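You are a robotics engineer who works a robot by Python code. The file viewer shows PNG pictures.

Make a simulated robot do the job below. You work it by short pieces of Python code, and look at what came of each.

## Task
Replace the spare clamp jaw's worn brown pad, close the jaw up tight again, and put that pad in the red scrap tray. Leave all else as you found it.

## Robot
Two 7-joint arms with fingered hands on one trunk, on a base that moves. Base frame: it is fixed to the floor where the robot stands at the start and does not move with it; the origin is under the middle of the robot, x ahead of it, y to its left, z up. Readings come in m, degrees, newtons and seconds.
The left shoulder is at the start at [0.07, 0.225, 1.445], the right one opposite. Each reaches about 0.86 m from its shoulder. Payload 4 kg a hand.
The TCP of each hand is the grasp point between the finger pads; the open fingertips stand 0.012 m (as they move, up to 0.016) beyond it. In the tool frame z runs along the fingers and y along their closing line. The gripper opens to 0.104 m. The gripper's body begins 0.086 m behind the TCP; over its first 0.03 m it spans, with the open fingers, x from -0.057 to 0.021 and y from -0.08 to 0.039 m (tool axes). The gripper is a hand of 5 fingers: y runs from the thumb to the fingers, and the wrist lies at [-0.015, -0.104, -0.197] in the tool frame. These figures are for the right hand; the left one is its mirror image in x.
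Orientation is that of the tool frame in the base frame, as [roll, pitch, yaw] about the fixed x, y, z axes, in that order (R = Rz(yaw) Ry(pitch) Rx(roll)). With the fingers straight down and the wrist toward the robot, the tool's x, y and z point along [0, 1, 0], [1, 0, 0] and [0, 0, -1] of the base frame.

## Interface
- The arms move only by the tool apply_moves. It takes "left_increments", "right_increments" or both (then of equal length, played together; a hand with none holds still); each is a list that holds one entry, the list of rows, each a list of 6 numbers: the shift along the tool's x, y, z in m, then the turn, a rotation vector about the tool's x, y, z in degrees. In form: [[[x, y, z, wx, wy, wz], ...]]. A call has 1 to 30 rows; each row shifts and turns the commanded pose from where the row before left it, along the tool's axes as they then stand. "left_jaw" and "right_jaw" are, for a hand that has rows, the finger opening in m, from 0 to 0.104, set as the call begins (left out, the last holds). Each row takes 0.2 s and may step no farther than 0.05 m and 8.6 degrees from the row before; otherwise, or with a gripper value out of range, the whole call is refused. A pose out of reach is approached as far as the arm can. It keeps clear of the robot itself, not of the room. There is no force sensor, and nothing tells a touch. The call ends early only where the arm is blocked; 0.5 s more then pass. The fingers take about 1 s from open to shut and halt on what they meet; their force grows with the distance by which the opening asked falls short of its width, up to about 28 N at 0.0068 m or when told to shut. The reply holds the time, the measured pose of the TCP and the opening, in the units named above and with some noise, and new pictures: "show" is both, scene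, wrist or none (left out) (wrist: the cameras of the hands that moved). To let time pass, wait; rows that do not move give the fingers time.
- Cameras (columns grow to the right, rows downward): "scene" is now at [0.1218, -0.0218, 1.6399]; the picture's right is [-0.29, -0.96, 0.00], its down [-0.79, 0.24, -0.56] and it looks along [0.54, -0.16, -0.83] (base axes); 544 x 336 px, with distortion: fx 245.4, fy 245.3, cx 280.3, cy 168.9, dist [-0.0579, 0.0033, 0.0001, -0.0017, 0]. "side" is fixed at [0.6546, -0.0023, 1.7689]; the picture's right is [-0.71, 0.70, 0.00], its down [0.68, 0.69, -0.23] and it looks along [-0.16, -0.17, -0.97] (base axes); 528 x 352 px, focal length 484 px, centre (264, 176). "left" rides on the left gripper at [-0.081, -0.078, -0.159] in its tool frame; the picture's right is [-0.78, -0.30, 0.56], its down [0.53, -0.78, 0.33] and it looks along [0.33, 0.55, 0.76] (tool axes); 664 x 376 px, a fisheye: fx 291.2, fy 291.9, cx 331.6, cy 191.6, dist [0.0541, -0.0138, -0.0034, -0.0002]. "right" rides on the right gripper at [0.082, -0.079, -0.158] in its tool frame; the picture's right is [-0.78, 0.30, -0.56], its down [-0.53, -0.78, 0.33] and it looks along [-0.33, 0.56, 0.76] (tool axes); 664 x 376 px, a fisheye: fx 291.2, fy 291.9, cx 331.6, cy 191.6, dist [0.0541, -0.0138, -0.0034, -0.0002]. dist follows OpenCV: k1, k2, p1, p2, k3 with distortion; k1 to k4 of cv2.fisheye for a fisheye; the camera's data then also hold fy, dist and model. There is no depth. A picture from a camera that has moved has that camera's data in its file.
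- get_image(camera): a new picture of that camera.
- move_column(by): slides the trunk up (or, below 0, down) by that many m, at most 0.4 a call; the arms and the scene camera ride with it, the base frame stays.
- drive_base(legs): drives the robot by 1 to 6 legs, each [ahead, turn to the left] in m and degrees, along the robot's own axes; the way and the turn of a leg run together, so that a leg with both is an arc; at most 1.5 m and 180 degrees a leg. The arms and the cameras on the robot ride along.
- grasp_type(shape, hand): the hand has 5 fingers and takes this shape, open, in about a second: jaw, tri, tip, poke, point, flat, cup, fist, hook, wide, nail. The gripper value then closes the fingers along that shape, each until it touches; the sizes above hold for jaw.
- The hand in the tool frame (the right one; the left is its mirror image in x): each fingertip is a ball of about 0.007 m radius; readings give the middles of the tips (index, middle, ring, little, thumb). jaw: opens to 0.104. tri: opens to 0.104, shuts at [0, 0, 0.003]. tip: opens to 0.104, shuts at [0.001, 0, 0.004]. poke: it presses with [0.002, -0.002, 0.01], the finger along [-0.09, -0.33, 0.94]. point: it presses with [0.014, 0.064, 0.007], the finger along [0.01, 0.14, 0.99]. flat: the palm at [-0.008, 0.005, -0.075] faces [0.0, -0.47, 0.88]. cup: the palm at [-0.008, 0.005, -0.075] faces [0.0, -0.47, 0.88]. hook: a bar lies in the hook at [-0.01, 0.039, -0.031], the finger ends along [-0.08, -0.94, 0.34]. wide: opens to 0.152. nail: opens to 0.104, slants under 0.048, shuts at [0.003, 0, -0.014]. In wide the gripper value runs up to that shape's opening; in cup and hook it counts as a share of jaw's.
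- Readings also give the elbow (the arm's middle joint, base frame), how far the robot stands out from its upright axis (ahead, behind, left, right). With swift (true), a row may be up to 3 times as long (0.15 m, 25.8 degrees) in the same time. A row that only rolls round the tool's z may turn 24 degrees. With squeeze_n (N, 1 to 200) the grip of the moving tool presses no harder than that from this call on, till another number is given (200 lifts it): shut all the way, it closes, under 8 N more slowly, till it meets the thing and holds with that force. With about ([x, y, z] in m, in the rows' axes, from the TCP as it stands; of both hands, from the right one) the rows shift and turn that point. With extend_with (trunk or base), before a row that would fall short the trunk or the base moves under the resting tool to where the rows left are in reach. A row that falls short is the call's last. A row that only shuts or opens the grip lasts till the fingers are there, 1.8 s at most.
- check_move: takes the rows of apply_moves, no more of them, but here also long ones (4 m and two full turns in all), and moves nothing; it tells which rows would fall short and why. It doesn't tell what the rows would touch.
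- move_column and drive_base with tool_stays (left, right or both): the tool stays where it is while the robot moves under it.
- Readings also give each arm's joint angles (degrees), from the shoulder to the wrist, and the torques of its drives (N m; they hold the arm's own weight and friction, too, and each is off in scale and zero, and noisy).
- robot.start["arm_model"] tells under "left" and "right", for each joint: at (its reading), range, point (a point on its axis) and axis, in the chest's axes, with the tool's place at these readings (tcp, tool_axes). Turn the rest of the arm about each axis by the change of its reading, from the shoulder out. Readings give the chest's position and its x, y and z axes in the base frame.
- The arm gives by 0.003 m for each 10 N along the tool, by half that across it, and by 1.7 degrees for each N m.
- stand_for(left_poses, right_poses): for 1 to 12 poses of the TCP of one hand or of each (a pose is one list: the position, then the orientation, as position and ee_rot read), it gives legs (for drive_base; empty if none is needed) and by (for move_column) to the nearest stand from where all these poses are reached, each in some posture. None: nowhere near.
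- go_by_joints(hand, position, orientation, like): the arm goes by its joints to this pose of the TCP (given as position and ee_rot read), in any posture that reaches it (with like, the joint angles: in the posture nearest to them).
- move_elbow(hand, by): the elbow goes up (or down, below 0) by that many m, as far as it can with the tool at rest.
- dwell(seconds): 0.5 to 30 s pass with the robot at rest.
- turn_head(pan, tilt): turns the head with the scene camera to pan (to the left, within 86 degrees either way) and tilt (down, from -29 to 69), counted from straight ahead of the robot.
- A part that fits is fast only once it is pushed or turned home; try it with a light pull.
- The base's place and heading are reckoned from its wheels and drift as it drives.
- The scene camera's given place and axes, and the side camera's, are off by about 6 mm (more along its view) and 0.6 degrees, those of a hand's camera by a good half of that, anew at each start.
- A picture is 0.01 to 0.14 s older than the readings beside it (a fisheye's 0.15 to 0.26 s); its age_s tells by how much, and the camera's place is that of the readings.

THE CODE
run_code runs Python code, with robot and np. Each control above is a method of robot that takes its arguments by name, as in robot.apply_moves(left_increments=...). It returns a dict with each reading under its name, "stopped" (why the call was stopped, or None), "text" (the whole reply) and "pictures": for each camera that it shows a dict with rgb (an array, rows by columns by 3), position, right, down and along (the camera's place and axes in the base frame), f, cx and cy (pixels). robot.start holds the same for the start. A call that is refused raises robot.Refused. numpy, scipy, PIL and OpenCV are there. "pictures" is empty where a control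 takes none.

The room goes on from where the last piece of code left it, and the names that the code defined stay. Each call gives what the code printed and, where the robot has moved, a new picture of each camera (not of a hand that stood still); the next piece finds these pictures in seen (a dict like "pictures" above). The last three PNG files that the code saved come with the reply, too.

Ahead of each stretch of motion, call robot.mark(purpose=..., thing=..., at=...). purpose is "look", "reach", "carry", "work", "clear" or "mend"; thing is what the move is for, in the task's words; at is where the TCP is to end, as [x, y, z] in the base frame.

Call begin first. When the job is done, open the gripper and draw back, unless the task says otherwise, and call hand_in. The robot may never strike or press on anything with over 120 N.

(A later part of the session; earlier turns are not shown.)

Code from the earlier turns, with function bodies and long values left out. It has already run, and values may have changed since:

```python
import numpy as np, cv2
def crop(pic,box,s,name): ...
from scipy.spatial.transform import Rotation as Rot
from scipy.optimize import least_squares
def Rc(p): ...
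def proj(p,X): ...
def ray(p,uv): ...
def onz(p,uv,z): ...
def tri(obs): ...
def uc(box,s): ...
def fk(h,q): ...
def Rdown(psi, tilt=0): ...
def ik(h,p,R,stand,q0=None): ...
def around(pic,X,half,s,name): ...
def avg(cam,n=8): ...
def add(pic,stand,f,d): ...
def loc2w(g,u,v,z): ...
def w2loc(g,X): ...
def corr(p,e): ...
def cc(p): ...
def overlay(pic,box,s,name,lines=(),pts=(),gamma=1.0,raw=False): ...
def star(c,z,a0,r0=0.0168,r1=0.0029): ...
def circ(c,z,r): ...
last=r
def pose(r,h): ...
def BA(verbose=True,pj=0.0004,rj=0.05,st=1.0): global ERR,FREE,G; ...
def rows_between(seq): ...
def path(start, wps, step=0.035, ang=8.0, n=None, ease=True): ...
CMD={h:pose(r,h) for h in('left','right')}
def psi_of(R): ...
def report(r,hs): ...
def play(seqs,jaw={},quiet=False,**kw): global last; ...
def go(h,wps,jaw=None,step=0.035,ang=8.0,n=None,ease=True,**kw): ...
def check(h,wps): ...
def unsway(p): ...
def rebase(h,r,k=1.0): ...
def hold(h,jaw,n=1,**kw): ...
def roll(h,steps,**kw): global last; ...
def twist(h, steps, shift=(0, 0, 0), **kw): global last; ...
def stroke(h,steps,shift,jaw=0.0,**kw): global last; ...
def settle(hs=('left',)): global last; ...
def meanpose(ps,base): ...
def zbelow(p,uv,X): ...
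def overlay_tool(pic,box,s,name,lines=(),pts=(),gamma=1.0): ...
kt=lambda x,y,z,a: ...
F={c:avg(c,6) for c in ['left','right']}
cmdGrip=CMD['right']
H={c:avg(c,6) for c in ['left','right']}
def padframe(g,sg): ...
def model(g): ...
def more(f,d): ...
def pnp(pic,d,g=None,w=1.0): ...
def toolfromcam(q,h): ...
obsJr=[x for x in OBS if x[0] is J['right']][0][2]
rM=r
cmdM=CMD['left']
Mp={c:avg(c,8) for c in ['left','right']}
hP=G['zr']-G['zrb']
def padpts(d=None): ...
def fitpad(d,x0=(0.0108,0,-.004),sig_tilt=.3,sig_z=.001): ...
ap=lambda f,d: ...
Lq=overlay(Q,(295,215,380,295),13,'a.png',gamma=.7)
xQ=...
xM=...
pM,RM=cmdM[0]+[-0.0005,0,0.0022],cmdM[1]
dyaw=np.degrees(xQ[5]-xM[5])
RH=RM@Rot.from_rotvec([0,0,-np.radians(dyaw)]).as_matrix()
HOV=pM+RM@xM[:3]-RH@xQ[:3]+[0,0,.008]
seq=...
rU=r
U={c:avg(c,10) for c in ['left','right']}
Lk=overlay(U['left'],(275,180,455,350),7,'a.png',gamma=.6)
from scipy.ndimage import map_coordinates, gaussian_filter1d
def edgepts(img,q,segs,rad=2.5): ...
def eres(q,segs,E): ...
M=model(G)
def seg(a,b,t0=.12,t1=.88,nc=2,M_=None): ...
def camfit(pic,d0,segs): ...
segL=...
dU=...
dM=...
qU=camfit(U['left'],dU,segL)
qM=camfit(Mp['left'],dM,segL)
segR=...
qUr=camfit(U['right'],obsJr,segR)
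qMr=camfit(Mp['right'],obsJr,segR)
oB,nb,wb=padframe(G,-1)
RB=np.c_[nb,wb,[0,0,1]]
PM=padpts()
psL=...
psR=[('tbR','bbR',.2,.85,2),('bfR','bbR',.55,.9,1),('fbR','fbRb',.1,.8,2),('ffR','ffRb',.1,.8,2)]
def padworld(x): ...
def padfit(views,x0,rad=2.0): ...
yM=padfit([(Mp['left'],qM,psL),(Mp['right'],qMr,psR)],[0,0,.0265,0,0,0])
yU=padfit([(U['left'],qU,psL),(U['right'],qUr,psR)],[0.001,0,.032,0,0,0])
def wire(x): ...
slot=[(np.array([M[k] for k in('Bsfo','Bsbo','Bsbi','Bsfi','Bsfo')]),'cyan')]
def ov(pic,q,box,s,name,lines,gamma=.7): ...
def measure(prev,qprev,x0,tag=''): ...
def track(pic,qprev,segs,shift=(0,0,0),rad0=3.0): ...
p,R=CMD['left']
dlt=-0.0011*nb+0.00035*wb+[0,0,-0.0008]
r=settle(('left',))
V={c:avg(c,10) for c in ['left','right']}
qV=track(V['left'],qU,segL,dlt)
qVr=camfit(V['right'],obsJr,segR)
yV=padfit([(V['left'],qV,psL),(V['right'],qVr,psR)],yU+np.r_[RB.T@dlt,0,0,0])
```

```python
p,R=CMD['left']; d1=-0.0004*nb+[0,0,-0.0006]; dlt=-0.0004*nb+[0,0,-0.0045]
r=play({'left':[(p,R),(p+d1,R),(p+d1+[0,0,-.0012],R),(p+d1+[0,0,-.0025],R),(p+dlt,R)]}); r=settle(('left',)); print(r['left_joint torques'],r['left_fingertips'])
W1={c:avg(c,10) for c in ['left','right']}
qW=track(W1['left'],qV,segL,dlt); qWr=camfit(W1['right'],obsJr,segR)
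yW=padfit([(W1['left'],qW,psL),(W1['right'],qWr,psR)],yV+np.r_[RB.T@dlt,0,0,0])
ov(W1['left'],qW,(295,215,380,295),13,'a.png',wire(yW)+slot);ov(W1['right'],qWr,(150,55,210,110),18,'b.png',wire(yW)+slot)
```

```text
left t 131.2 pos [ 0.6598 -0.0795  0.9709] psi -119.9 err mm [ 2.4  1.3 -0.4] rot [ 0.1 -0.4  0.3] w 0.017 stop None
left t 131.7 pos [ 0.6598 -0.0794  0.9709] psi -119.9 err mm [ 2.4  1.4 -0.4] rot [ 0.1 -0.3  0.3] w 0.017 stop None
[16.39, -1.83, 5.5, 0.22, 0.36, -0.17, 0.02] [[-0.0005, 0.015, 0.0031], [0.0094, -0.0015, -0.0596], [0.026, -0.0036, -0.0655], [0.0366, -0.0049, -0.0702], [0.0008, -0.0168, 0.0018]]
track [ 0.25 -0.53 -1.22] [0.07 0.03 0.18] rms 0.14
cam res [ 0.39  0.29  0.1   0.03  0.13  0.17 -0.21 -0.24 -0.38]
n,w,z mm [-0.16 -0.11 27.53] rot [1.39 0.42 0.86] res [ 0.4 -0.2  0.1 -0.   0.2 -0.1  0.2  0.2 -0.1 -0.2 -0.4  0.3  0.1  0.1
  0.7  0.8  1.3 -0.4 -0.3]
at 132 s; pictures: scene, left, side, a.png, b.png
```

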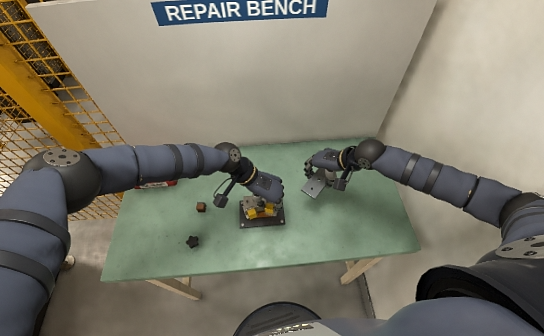

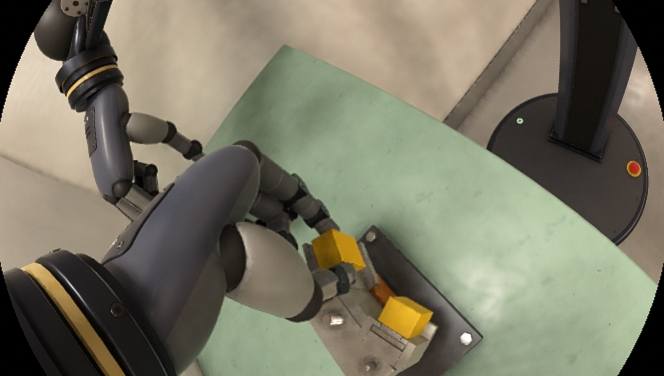

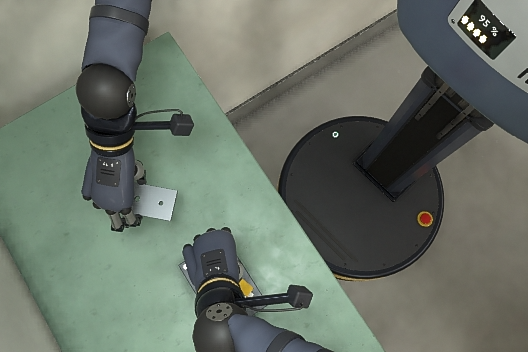

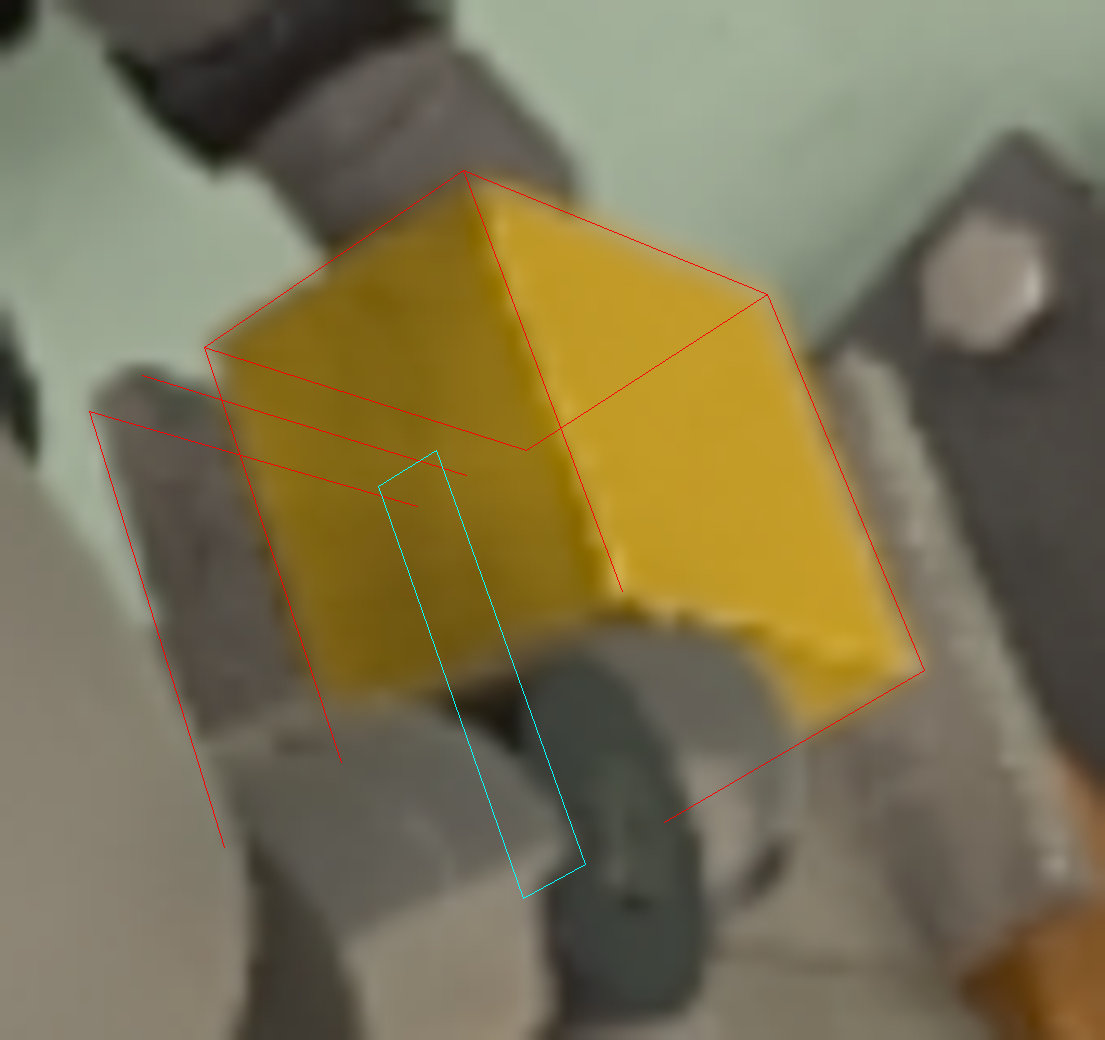

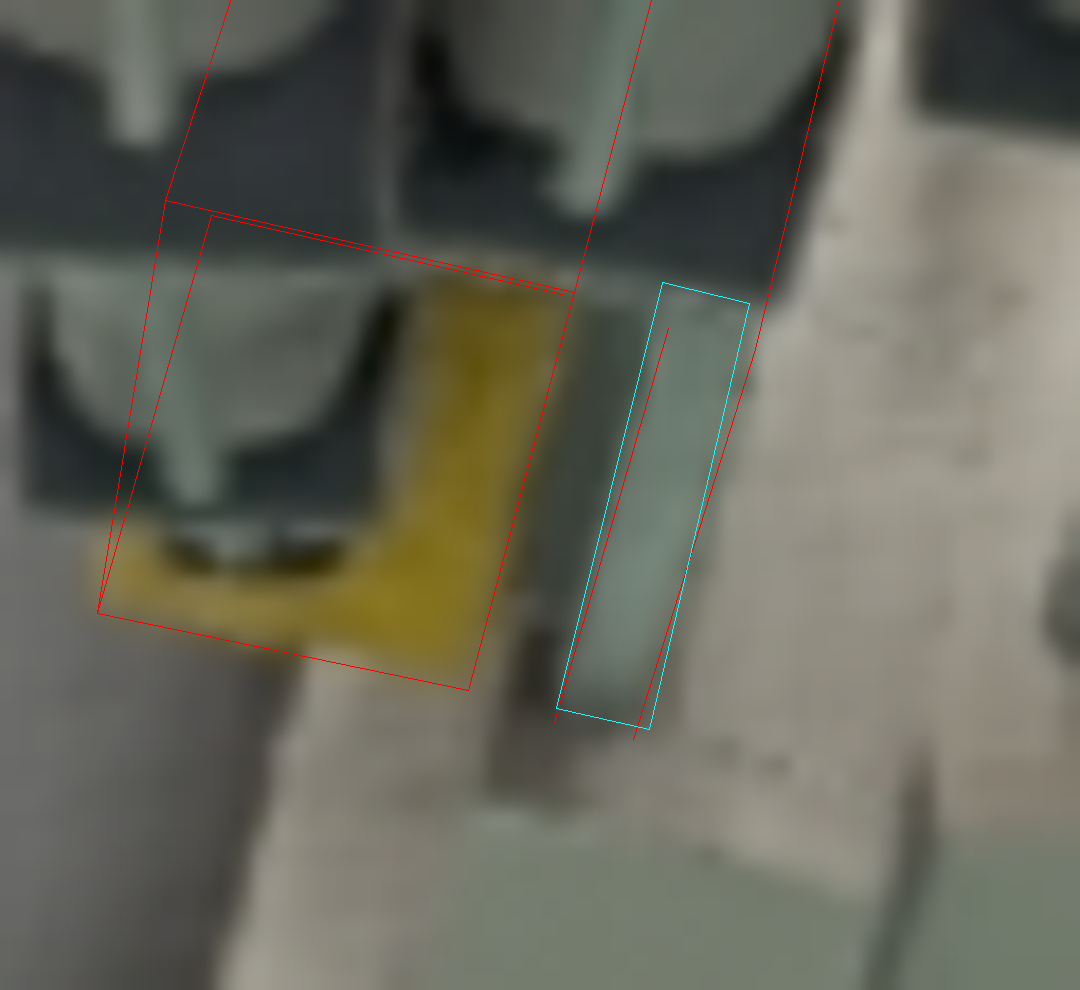

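```python
p,R=CMD['left']; d1=0.0005*nb
t0=np.array(last['left_joint torques'])
r=play({'left':[(p,R)]+[(p+d1+[0,0,-z],R) for z in(.002,.005,.008,.011)]}); print(r['left_joint torques'],r['left_fingertips'])
if abs(r['left_joint torques'][0]-t0[0])<2.0:
    p,R=CMD['left']
    r=play({'left':[(p,R)]+[(p+[0,0,-z],R) for z in(.004,.008,.012,.015,.017,.018)]}); print(r['left_joint torques'],r['left_fingertips'])
    r=settle(('left',)); print(r['left_joint torques'])
X1={c:avg(c,10) for c in ['left','right']}
Lk=overlay(X1['left'],(275,180,455,350),7,'a.png',gamma=.6);Rk=overlay(X1['right'],(135,50,250,175),9,'b.png',gamma=.7)
```

```text
left t 132.8 pos [ 0.6595 -0.0814  0.958 ] psi -119.9 err mm [ 1.7 -0.4 -2.3] rot [ 0.1 -0.3  0.3] w 0.017 stop None
[16.22, -2.99, 5.49, 0.18, 0.42, -0.26, 0.03] [[-0.0005, 0.015, 0.0031], [0.0094, -0.0015, -0.0596], [0.026, -0.0036, -0.0655], [0.0366, -0.0049, -0.0702], [0.0008, -0.0168, 0.0018]]
left t 134.3 pos [ 0.6597 -0.0811  0.9416] psi -119.9 err mm [ 1.9 -0.1 -0.7] rot [ 0.1 -0.3  0.3] w 0.017 stop None
[16.01, -2.89, 5.29, 0.76, 0.4, -0.21, 0.02] [[-0.0005, 0.015, 0.0031], [0.0094, -0.0015, -0.0596], [0.026, -0.0036, -0.0655], [0.0366, -0.0049, -0.0702], [0.0008, -0.0168, 0.0018]]
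left t 134.8 pos [ 0.6598 -0.081   0.9416] psi -119.9 err mm [ 2.   0.  -0.7] rot [ 0.1 -0.3  0.3] w 0.017 stop None
[15.75, -2.64, 5.33, 0.3, 0.39, -0.23, -0.04]
at 135 s; pictures: scene, left, side, a.png, b.png
```

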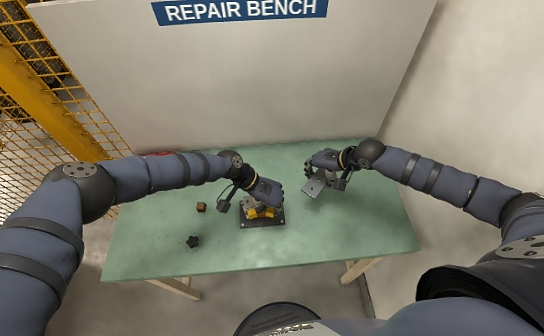

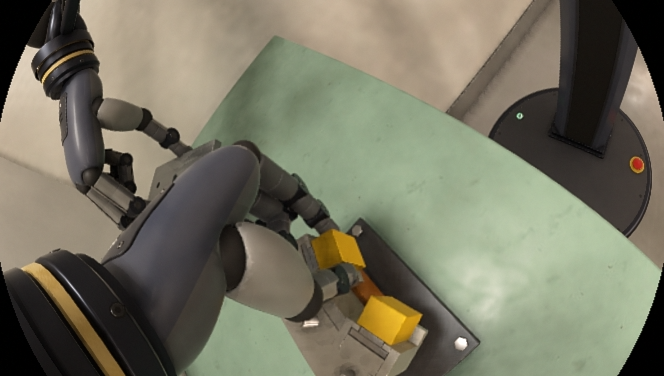

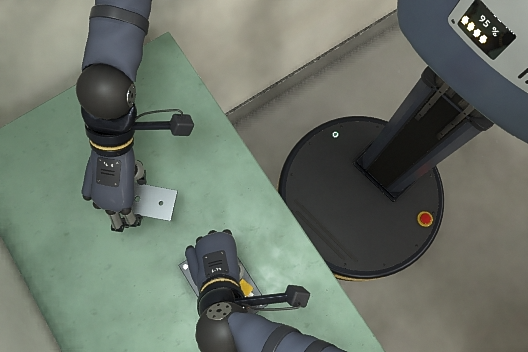

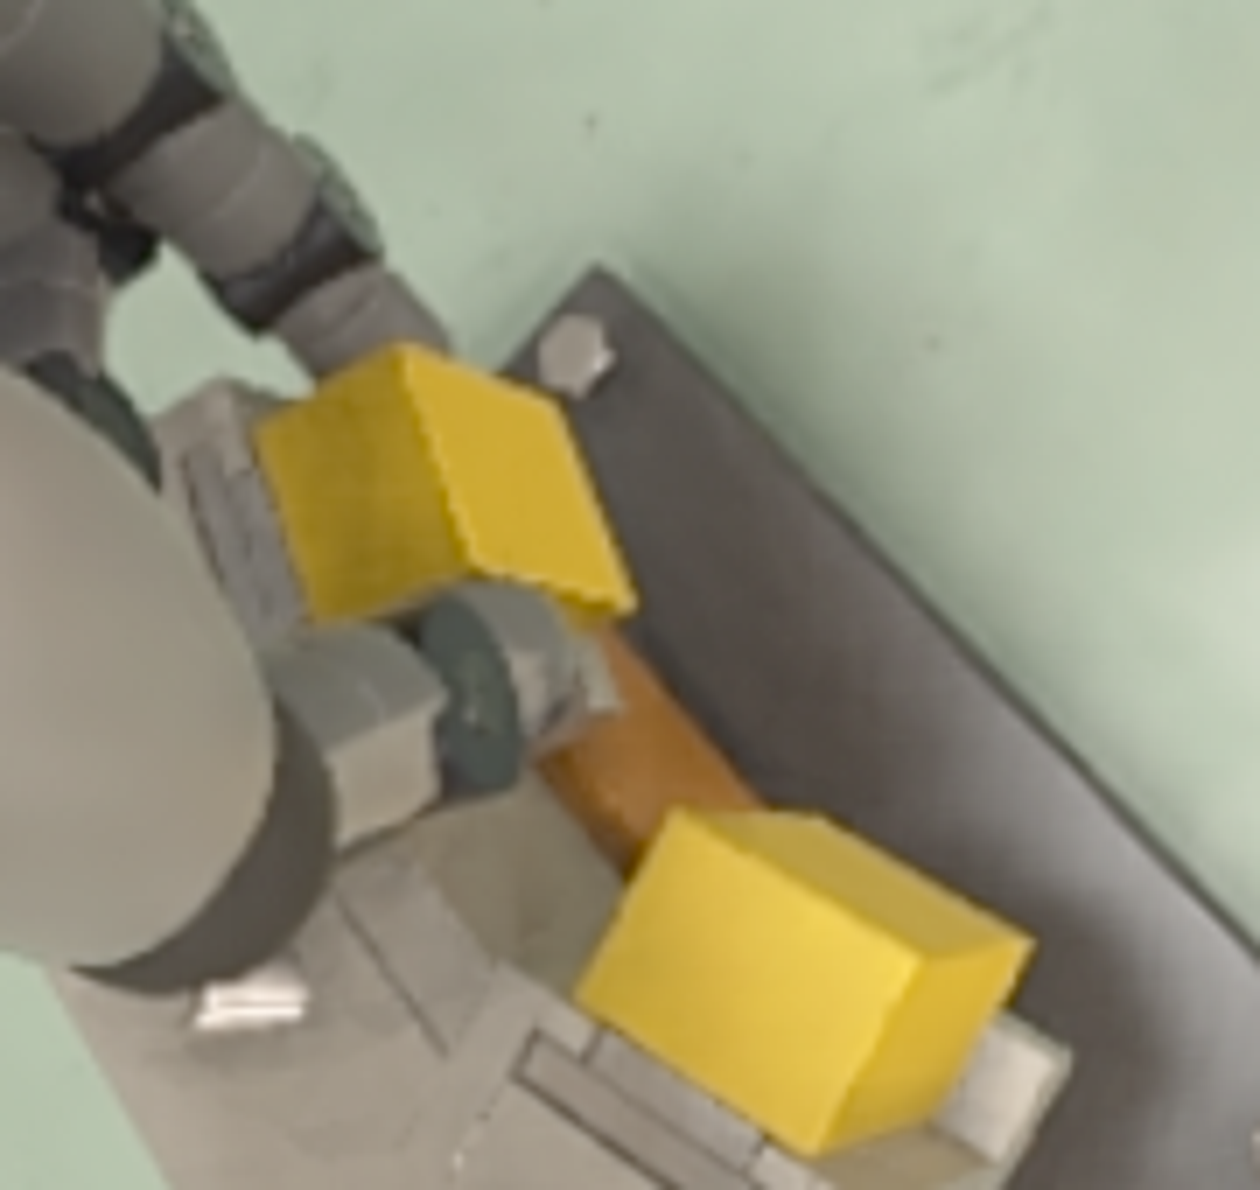

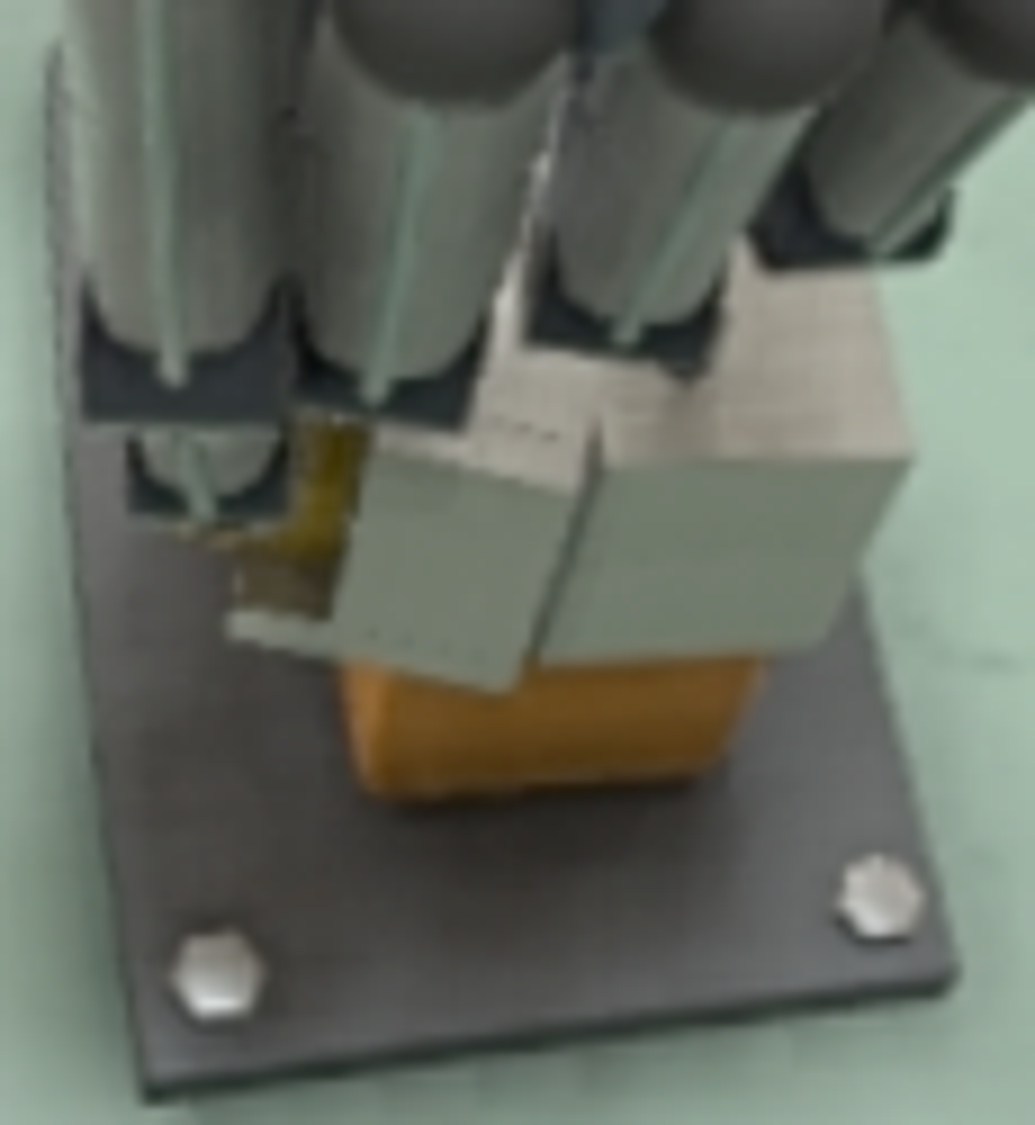

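```python
p,R=CMD['left']
r=play({'left':[(p,R),(p-[0,0,.001],R),(p-[0,0,.002],R)]}); print(r['left_joint torques'])
KN=onz(cc(F['left']),(399.5,254.5),0.885); print(KN)
robot.mark(purpose='clear',thing='new yellow pad',at=[0.66,0.175,0.96])
p,R=CMD['left']
seq=[(p,R),(p,R)]+path((p,R),[(p+[0,0,.03],R),(p+[0,0.04,.06],Rdown(-110)),([0.66,0.175,0.96],Rdown(-58))],step=0.03)[1:]
r=play({'left':seq},{'left':0.031})
r=robot.grasp_type(shape='tri',hand='left'); last=r; rY=r
Y={c:avg(c,10) for c in ['left','right']}
overlay(Y['right'],(135,10,255,175),7,'a.png',gamma=.8);overlay(Y['left'],(280,0,480,320),4,'b.png',gamma=.7);overlay(Y['right'],(200,140,400,320),5,'c.png',gamma=.8)
```

```text
left t 135.4 pos [ 0.66   -0.0812  0.9412] psi -119.9 err mm [ 2.2 -0.2  0.9] rot [ 0.  -0.4  0.3] w 0.0171 stop None
[13.85, -3.01, 4.26, 0.0, 0.16, -0.46, -0.09]
[0.65394082 0.17431183 0.885     ]
left t 138.7 pos [0.6603 0.1751 0.9592] psi -58.0 err mm [ 0.3  0.1 -0.8] rot [ 0.1 -0.3 -0. ] w 0.033 stop None
at 142 s; pictures: scene, left, side, a.png, b.png, c.png
```

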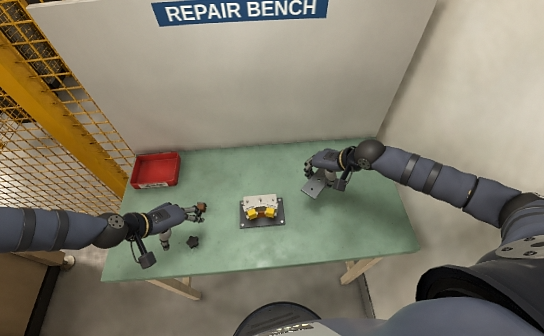

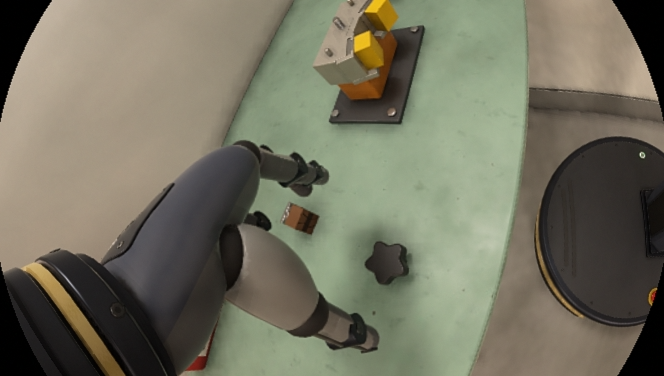

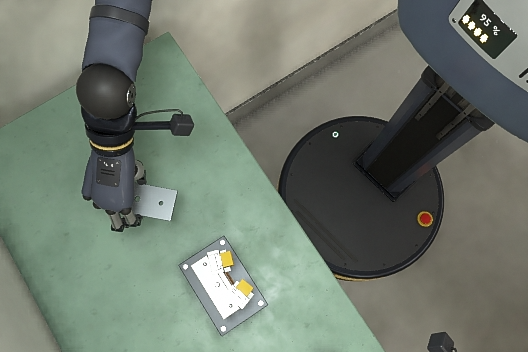

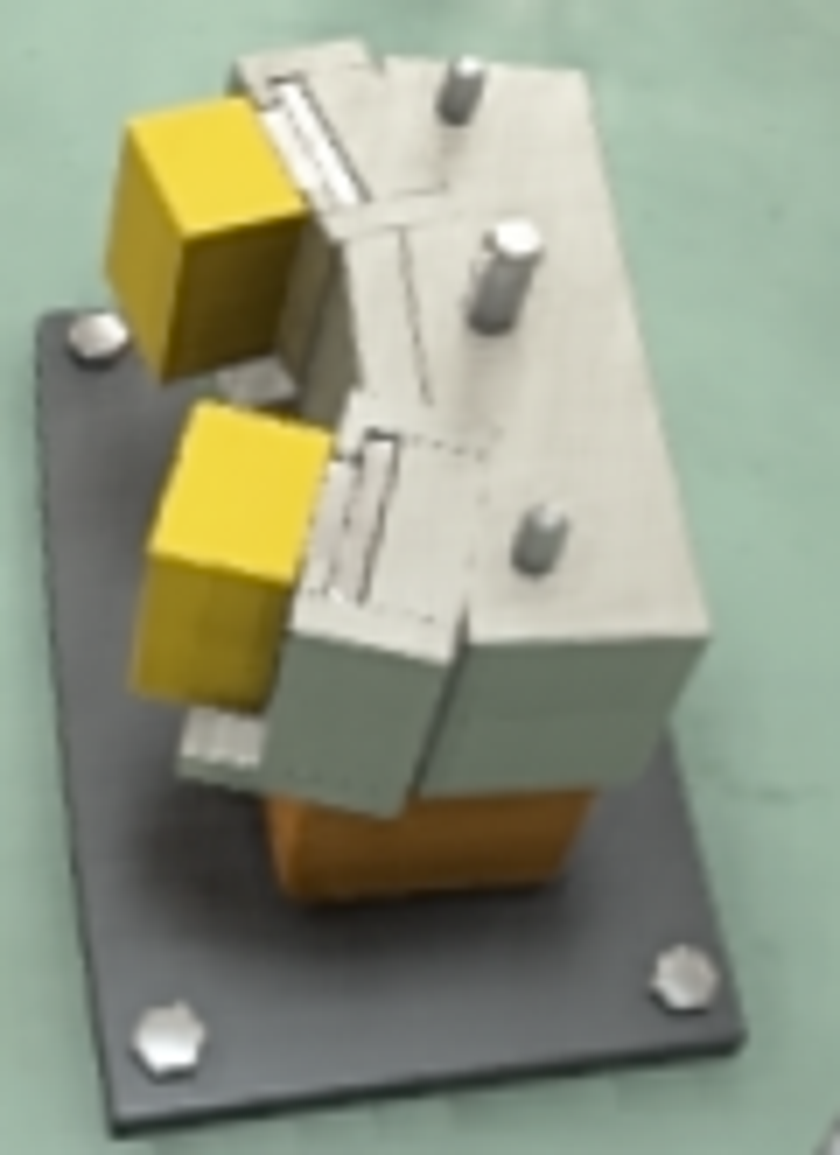

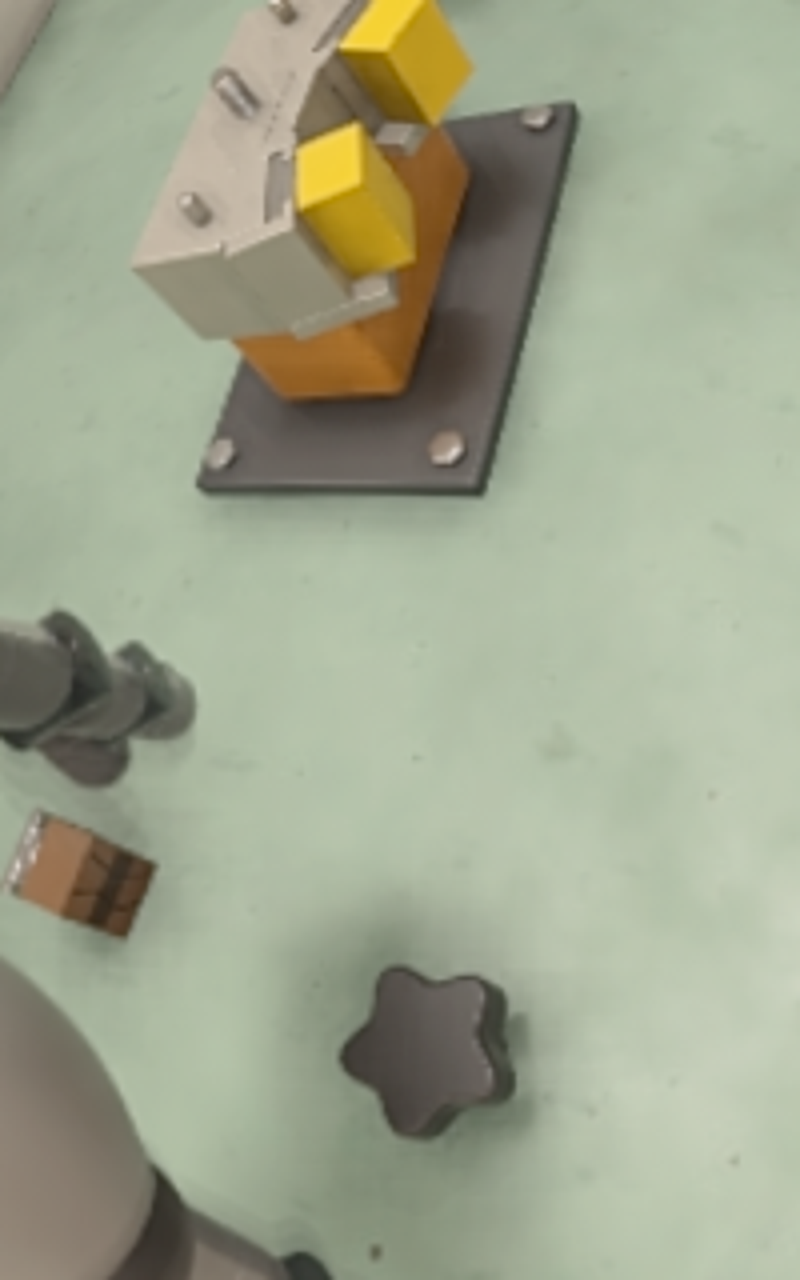

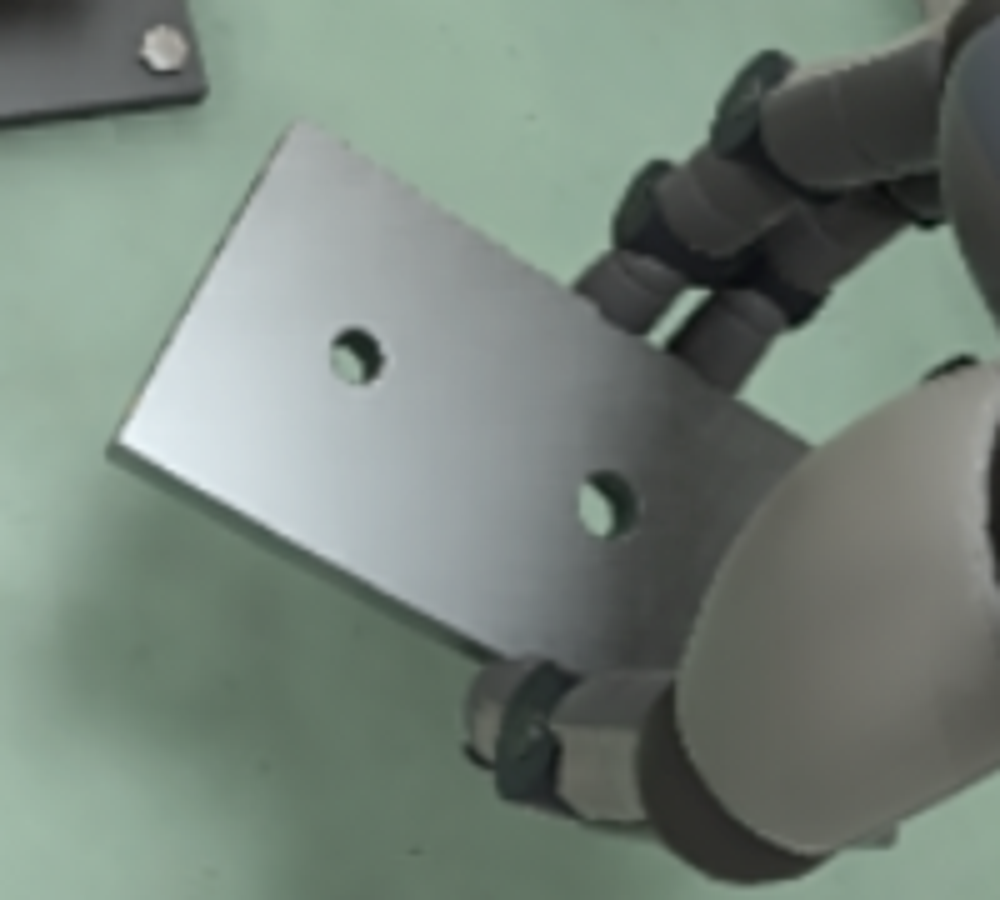

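```python
pg,Rg=cmdGrip
robot.mark(purpose='carry',thing='keeper plate of the clamp jaw',at=pg.round(4).tolist())
r=go('right',[([0.70,-0.15,1.0],Rdown(12)),(pg+[0,0,.036],Rg),(pg+[0,0,.019],Rg)],step=0.028)
r=settle(('right',)); rZ=r; print(r['right_fingertips'],r['right_joint torques'])
Z={c:avg(c,10) for c in ['left','right']}
Rz=overlay(Z['right'],(160,139,400,360),5,'a.png',gamma=.7);Lz=overlay(Z['left'],(280,0,440,135),8,'b.png',gamma=.7)
```

```text
right t 143.7 pos [ 0.7024 -0.061   0.9722] psi -11.1 err mm [ 1.3 -0.7  0.4] rot [-0.   0.3 -0. ] w 0.0394 stop None
right t 144.2 pos [ 0.7022 -0.0608  0.9724] psi -11.0 err mm [ 1.1 -0.5  0.6] rot [-0.   0.3  0.1] w 0.0394 stop None
[[0.0097, 0.0279, 0.004], [-0.0091, 0.0286, 0.0045], [-0.0256, -0.004, -0.0649], [-0.0374, -0.0055, -0.0706], [0.0004, -0.0308, 0.0028]] [9.93, -1.38, 2.56, 7.56, -0.74, 0.48, 0.02]
at 146 s; pictures: scene, right, side, a.png, b.png
```

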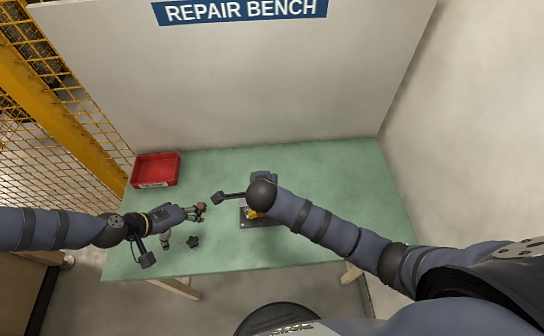

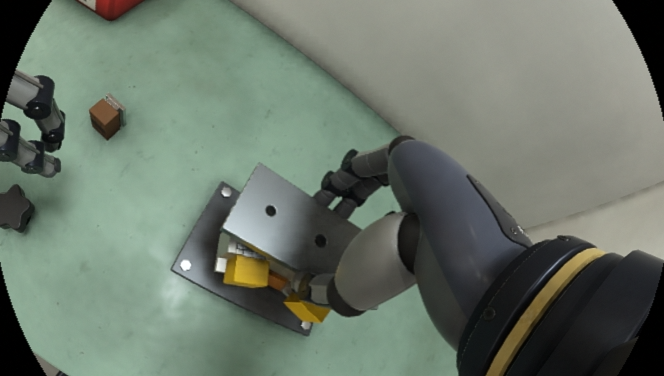

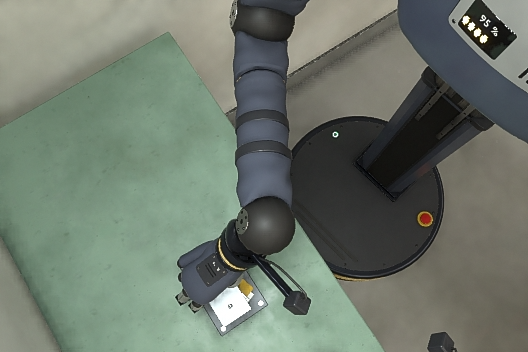

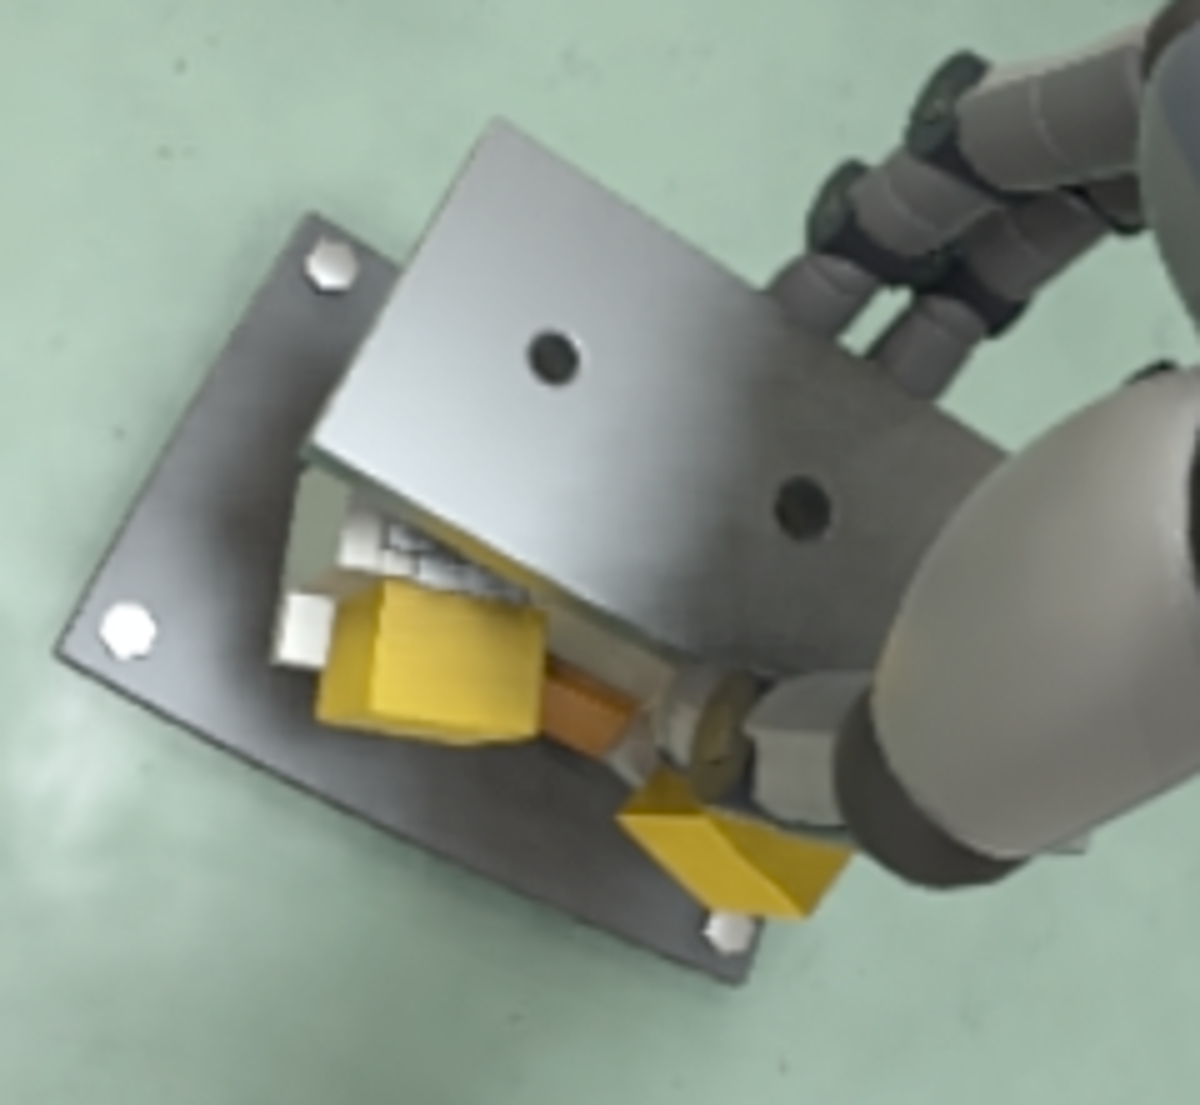

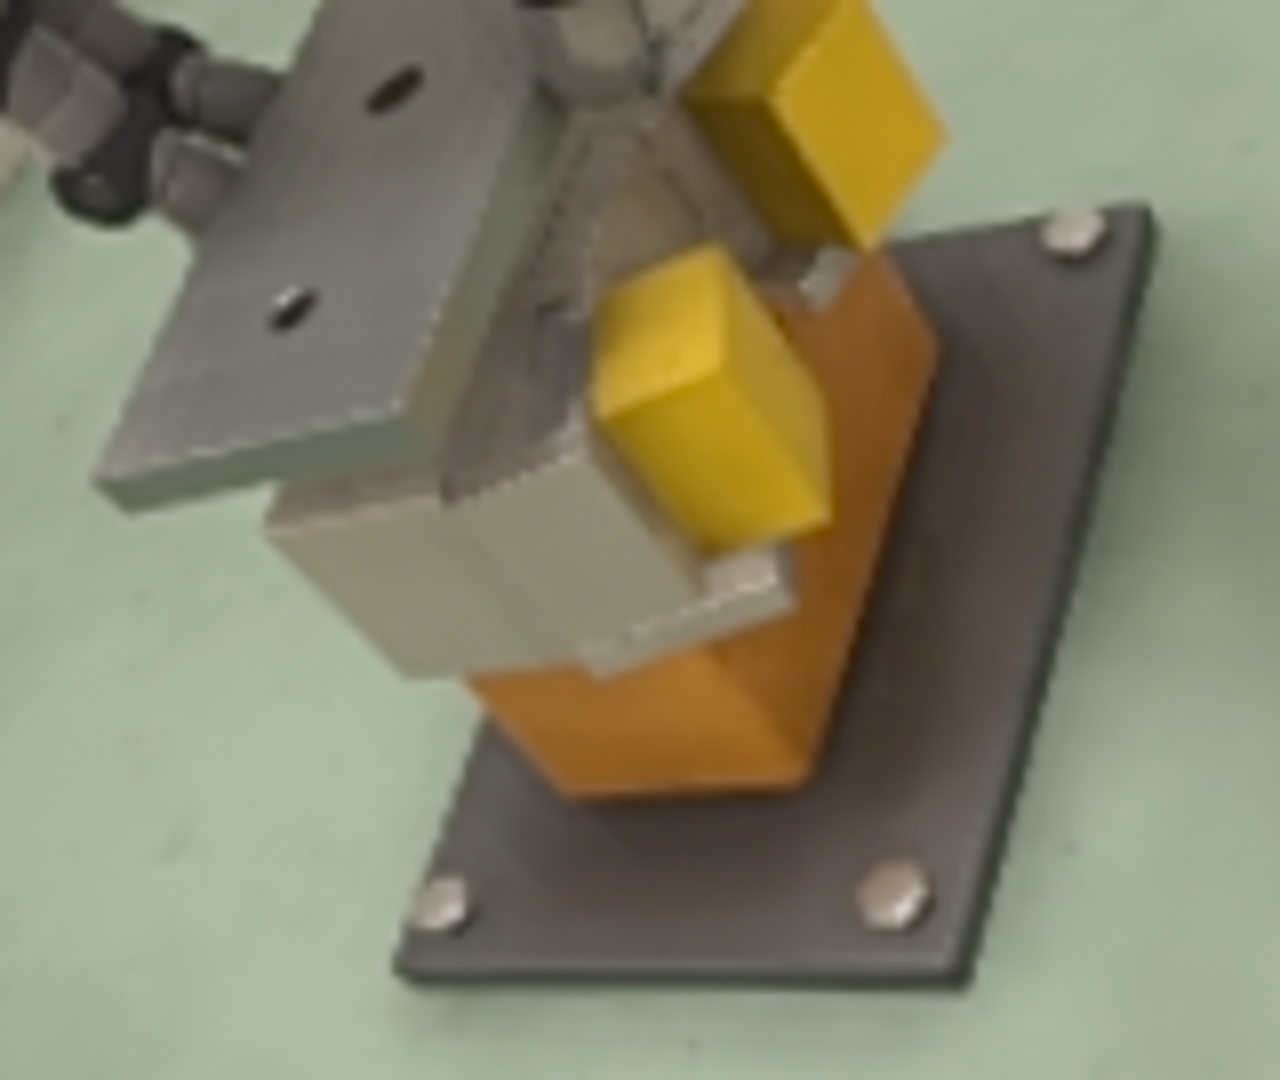

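```python
segRr=[seg('bFL','bFR',.05,.9,4),seg('bFL','bBL',.05,.9,4),seg('Ytfo','Ytbo'),seg('Ytfi','Ytbi'),seg('Ybfo','Ybfi',.1,.6,1),seg('Btfi','Btfo',.1,.9,2),seg('Bbfi','Bbfo',.1,.6,1)]
dZr=ap(Rz,dict(sBL=(332,264),sFL=(128,629),bBL=(311,210),bFL=(55,652),Ytfo=(369,714),Ytfi=(538,738),Ytbo=(385,580),Ybfo=(315,720),Bbfi=(617,819),Btfi=(706,815),Btfo=(808,918)))
qZr=camfit(Z['right'],dZr,segRr)
segLl=[seg('bFL','bFR',.05,.9,3),seg('bFL','bBL',.05,.9,3),seg('Ytfi','Ytbi'),seg('Ybfi','Ybfo'),seg('Ytfo','Ytbo'),seg('Bbfi','Bbfo'),seg('Btfi','Btbi')]
dZl=ap(Lz,dict(sBL=(445,903),sFL=(893,893),sFR=(1072,231),bFR=(1145,203),bodyL=(265,527),Ytfi=(716,243),Ytfo=(722,368),Ytbo=(595,416),Ybfo=(830,528),Btfi=(773,99),Bbfi=(870,250),Bbfo=(948,133)))
qZl=camfit(Z['left'],dZl,segLl)
tp,tR=toolfromcam(qZr,'right'); print('tool',tp.round(4),psi_of(tR))
a=np.radians(G['yaw']); uF=np.array([np.cos(a),np.sin(a),0]); vF=np.array([-np.sin(a),np.cos(a),0]); RF=np.c_[uF,vF,[0,0,1]]
C0p=loc2w(G,G['upin'],0,G['zp'])
def plateworld(x):
    Rp=RF@Rot.from_rotvec(x[3:]).as_matrix(); hu=(G['upb']-G['upf'])/2; hv=G['vp']
    L_=dict(FL=(-hu,hv,0),BL=(hu,hv,0),FR=(-hu,-hv,0),BR=(hu,-hv,0),hL=(0,G['vpin'],0),hC=(0,0,0),FLb=(-hu,hv,-.0068),BLb=(hu,hv,-.0068),FRb=(-hu,-hv,-.0068))
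    return {k:C0p+RF@x[:3]+Rp@np.array(v) for k,v in L_.items()}
def platefit(views,x0):
    x=np.array(x0,float)
    def fp(x):
        W=plateworld(x); return np.concatenate([(proj(q,[W[k] for k in d])-np.array(list(d.values()))).ravel()/.35 for pic,q,d,ps in views])
    x=least_squares(fp,x,loss='soft_l1',f_scale=2).x; print('pts only',(x[:3]*1e3).round(2),np.degrees(x[3:]).round(2))
    for it in range(2):
        W=plateworld(x); Es=[edgepts(pic['f32'],q,[seg(*s,M_=W) for s in ps],1.2) for pic,q,d,ps in views]
        def f(x):
            W=plateworld(x); return np.concatenate([eres(q,[seg(*s,M_=W) for s in ps],E)/.25 for (pic,q,d,ps),E in zip(views,Es)]+[fp(x)])
        s=least_squares(f,x,loss='soft_l1',f_scale=2); x=s.x
    print('u,v,z mm',(x[:3]*1e3).round(2),'rot',np.degrees(x[3:]).round(2),'res',(s.fun*.3).round(1)); return x
pR_=ap(Rz,dict(BL=(497,117),FL=(312,441),hL=(554,357),hC=(803,508))); pL_=ap(Lz,dict(BL=(94,483),FL=(402,408),hL=(293,308),hC=(395,89),BLb=(133,513)))
eR=[('BL','BR',.05,.33,2),('BL','FL',.1,.9,2),('FL','FR',.05,.4,2)]; eL=[('BL','BR',.05,.55,2),('BLb','FLb',.05,.35,1)]
zP=platefit([(Z['right'],qZr,pR_,eR),(Z['left'],qZl,pL_,eL)],[0,0,.018,0,0,0])
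# same measurement on the seated plate (before it was lifted), as a check of bias
Ha=uc((182,139),5)
dHr=ap(Ha,dict(sBL=(251,235),sFL=(34,620),bBL=(229,176),Ytfo=(304,710),Ytfi=(486,735),Ybfo=(241,715),Bbfi=(564,816),Btfo=(774,923)))
qHr=camfit(H['right'],dHr,segRr); tpH,tRH=toolfromcam(qHr,'right'); print('tool at grip',tpH.round(4),psi_of(tRH),'now-grip (u,v,z)',(RF.T@(tp-tpH)*1e3).round(2))
for k,uv in dict(pin=(458,351),stud=(727,497)).items(): print(k,w2loc(G,onz(qHr,Ha(*uv),G['zpin'] if k=='pin' else FREE['stud'][2])).round(4))
for k,uv in dict(hL=(458,353),BL=(402,113),FL=(216,438)).items(): print(k,w2loc(G,onz(qHr,Ha(*uv),G['zp'])).round(4))
```

```text
cam res [-0.16 -0.14 -0.05 -0.08  0.07  0.18  0.07 -0.1  -0.04 -0.1   0.14  0.27
  0.05  0.09  0.19 -0.05]
cam res [ 0.03 -0.05  0.08  0.09  0.02 -0.13 -0.21 -0.2  -0.    0.01  0.28  0.2
  0.03 -0.04 -0.11 -0.03]
tool [ 0.7015 -0.0619  0.9693] -11.021671922304147
pts only [-0.95  0.14 17.98] [-0.94  1.28 -0.02]
u,v,z mm [-0.95  0.04 17.58] rot [-0.67  0.77 -0.09] res [ 0.2  0.2  0.5 -0.1 -0.2 -0.2  0.8 -1.  -0.4 -0.  -0.5 -0.1 -0.2  0.
 -0.   0.4  0.3  0.2 -0.2  0.4 -0.2  0.7  0.3  0.5  0.2 -0.3 -0.1]
cam res [-0.07 -0.09 -0.14 -0.16  0.02  0.19  0.11 -0.06 -0.23 -0.    0.14  0.32
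  0.08  0.16  0.03  0.16]
tool at grip [ 0.7015 -0.0616  0.9505] -11.082558308516592 now-grip (u,v,z) [ 0.15 -0.27 18.8 ]
pin [-0.001   0.0397  0.9546]
stud [-9.000e-04 -2.000e-04  9.592e-01]
hL [-8.000e-04  3.940e-02  9.537e-01]
BL [0.0244 0.0605 0.9537]
FL [-0.0266  0.0609  0.9537]
at 146 s; pictures: none, as the robot has not moved
```

```python
robot.mark(purpose='work',thing='keeper plate (seat it on its pins)',at=pg.round(4).tolist())
p,R=CMD['right']; d1=0.0005*uF-0.0001*vF; R2=Rot.from_rotvec(RF@np.radians([0.4,-0.5,0])).as_matrix()@R
t0=np.array(last['right_joint torques'])
r=play({'right':[(p,R)]+[(p+d1+[0,0,-z],R2) for z in(.002,.004,.006,.008,.008)]}); print(r['right_joint torques'],r['right_fingertips'])
Z2={c:avg(c,4) for c in ['left','right']}
Rz=overlay(Z2['right'],(160,139,400,360),5,'a.png',gamma=.7);Lz=overlay(Z2['left'],(280,0,440,135),8,'b.png',gamma=.7)
```

```text
right t 147.6 pos [ 0.7016 -0.0618  0.964 ] psi -11.0 err mm [-0.  -1.3  0.2] rot [-0.1  0.2  0.1] w 0.0395 stop None
[10.1, -2.21, 2.49, 7.3, -0.78, 0.55, 0.04] [[0.0097, 0.0279, 0.004], [-0.0091, 0.0286, 0.0045], [-0.0256, -0.004, -0.0649], [-0.0374, -0.0055, -0.0706], [0.0004, -0.0308, 0.0028]]
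at 148 s; pictures: scene, right, side, a.png, b.png
```

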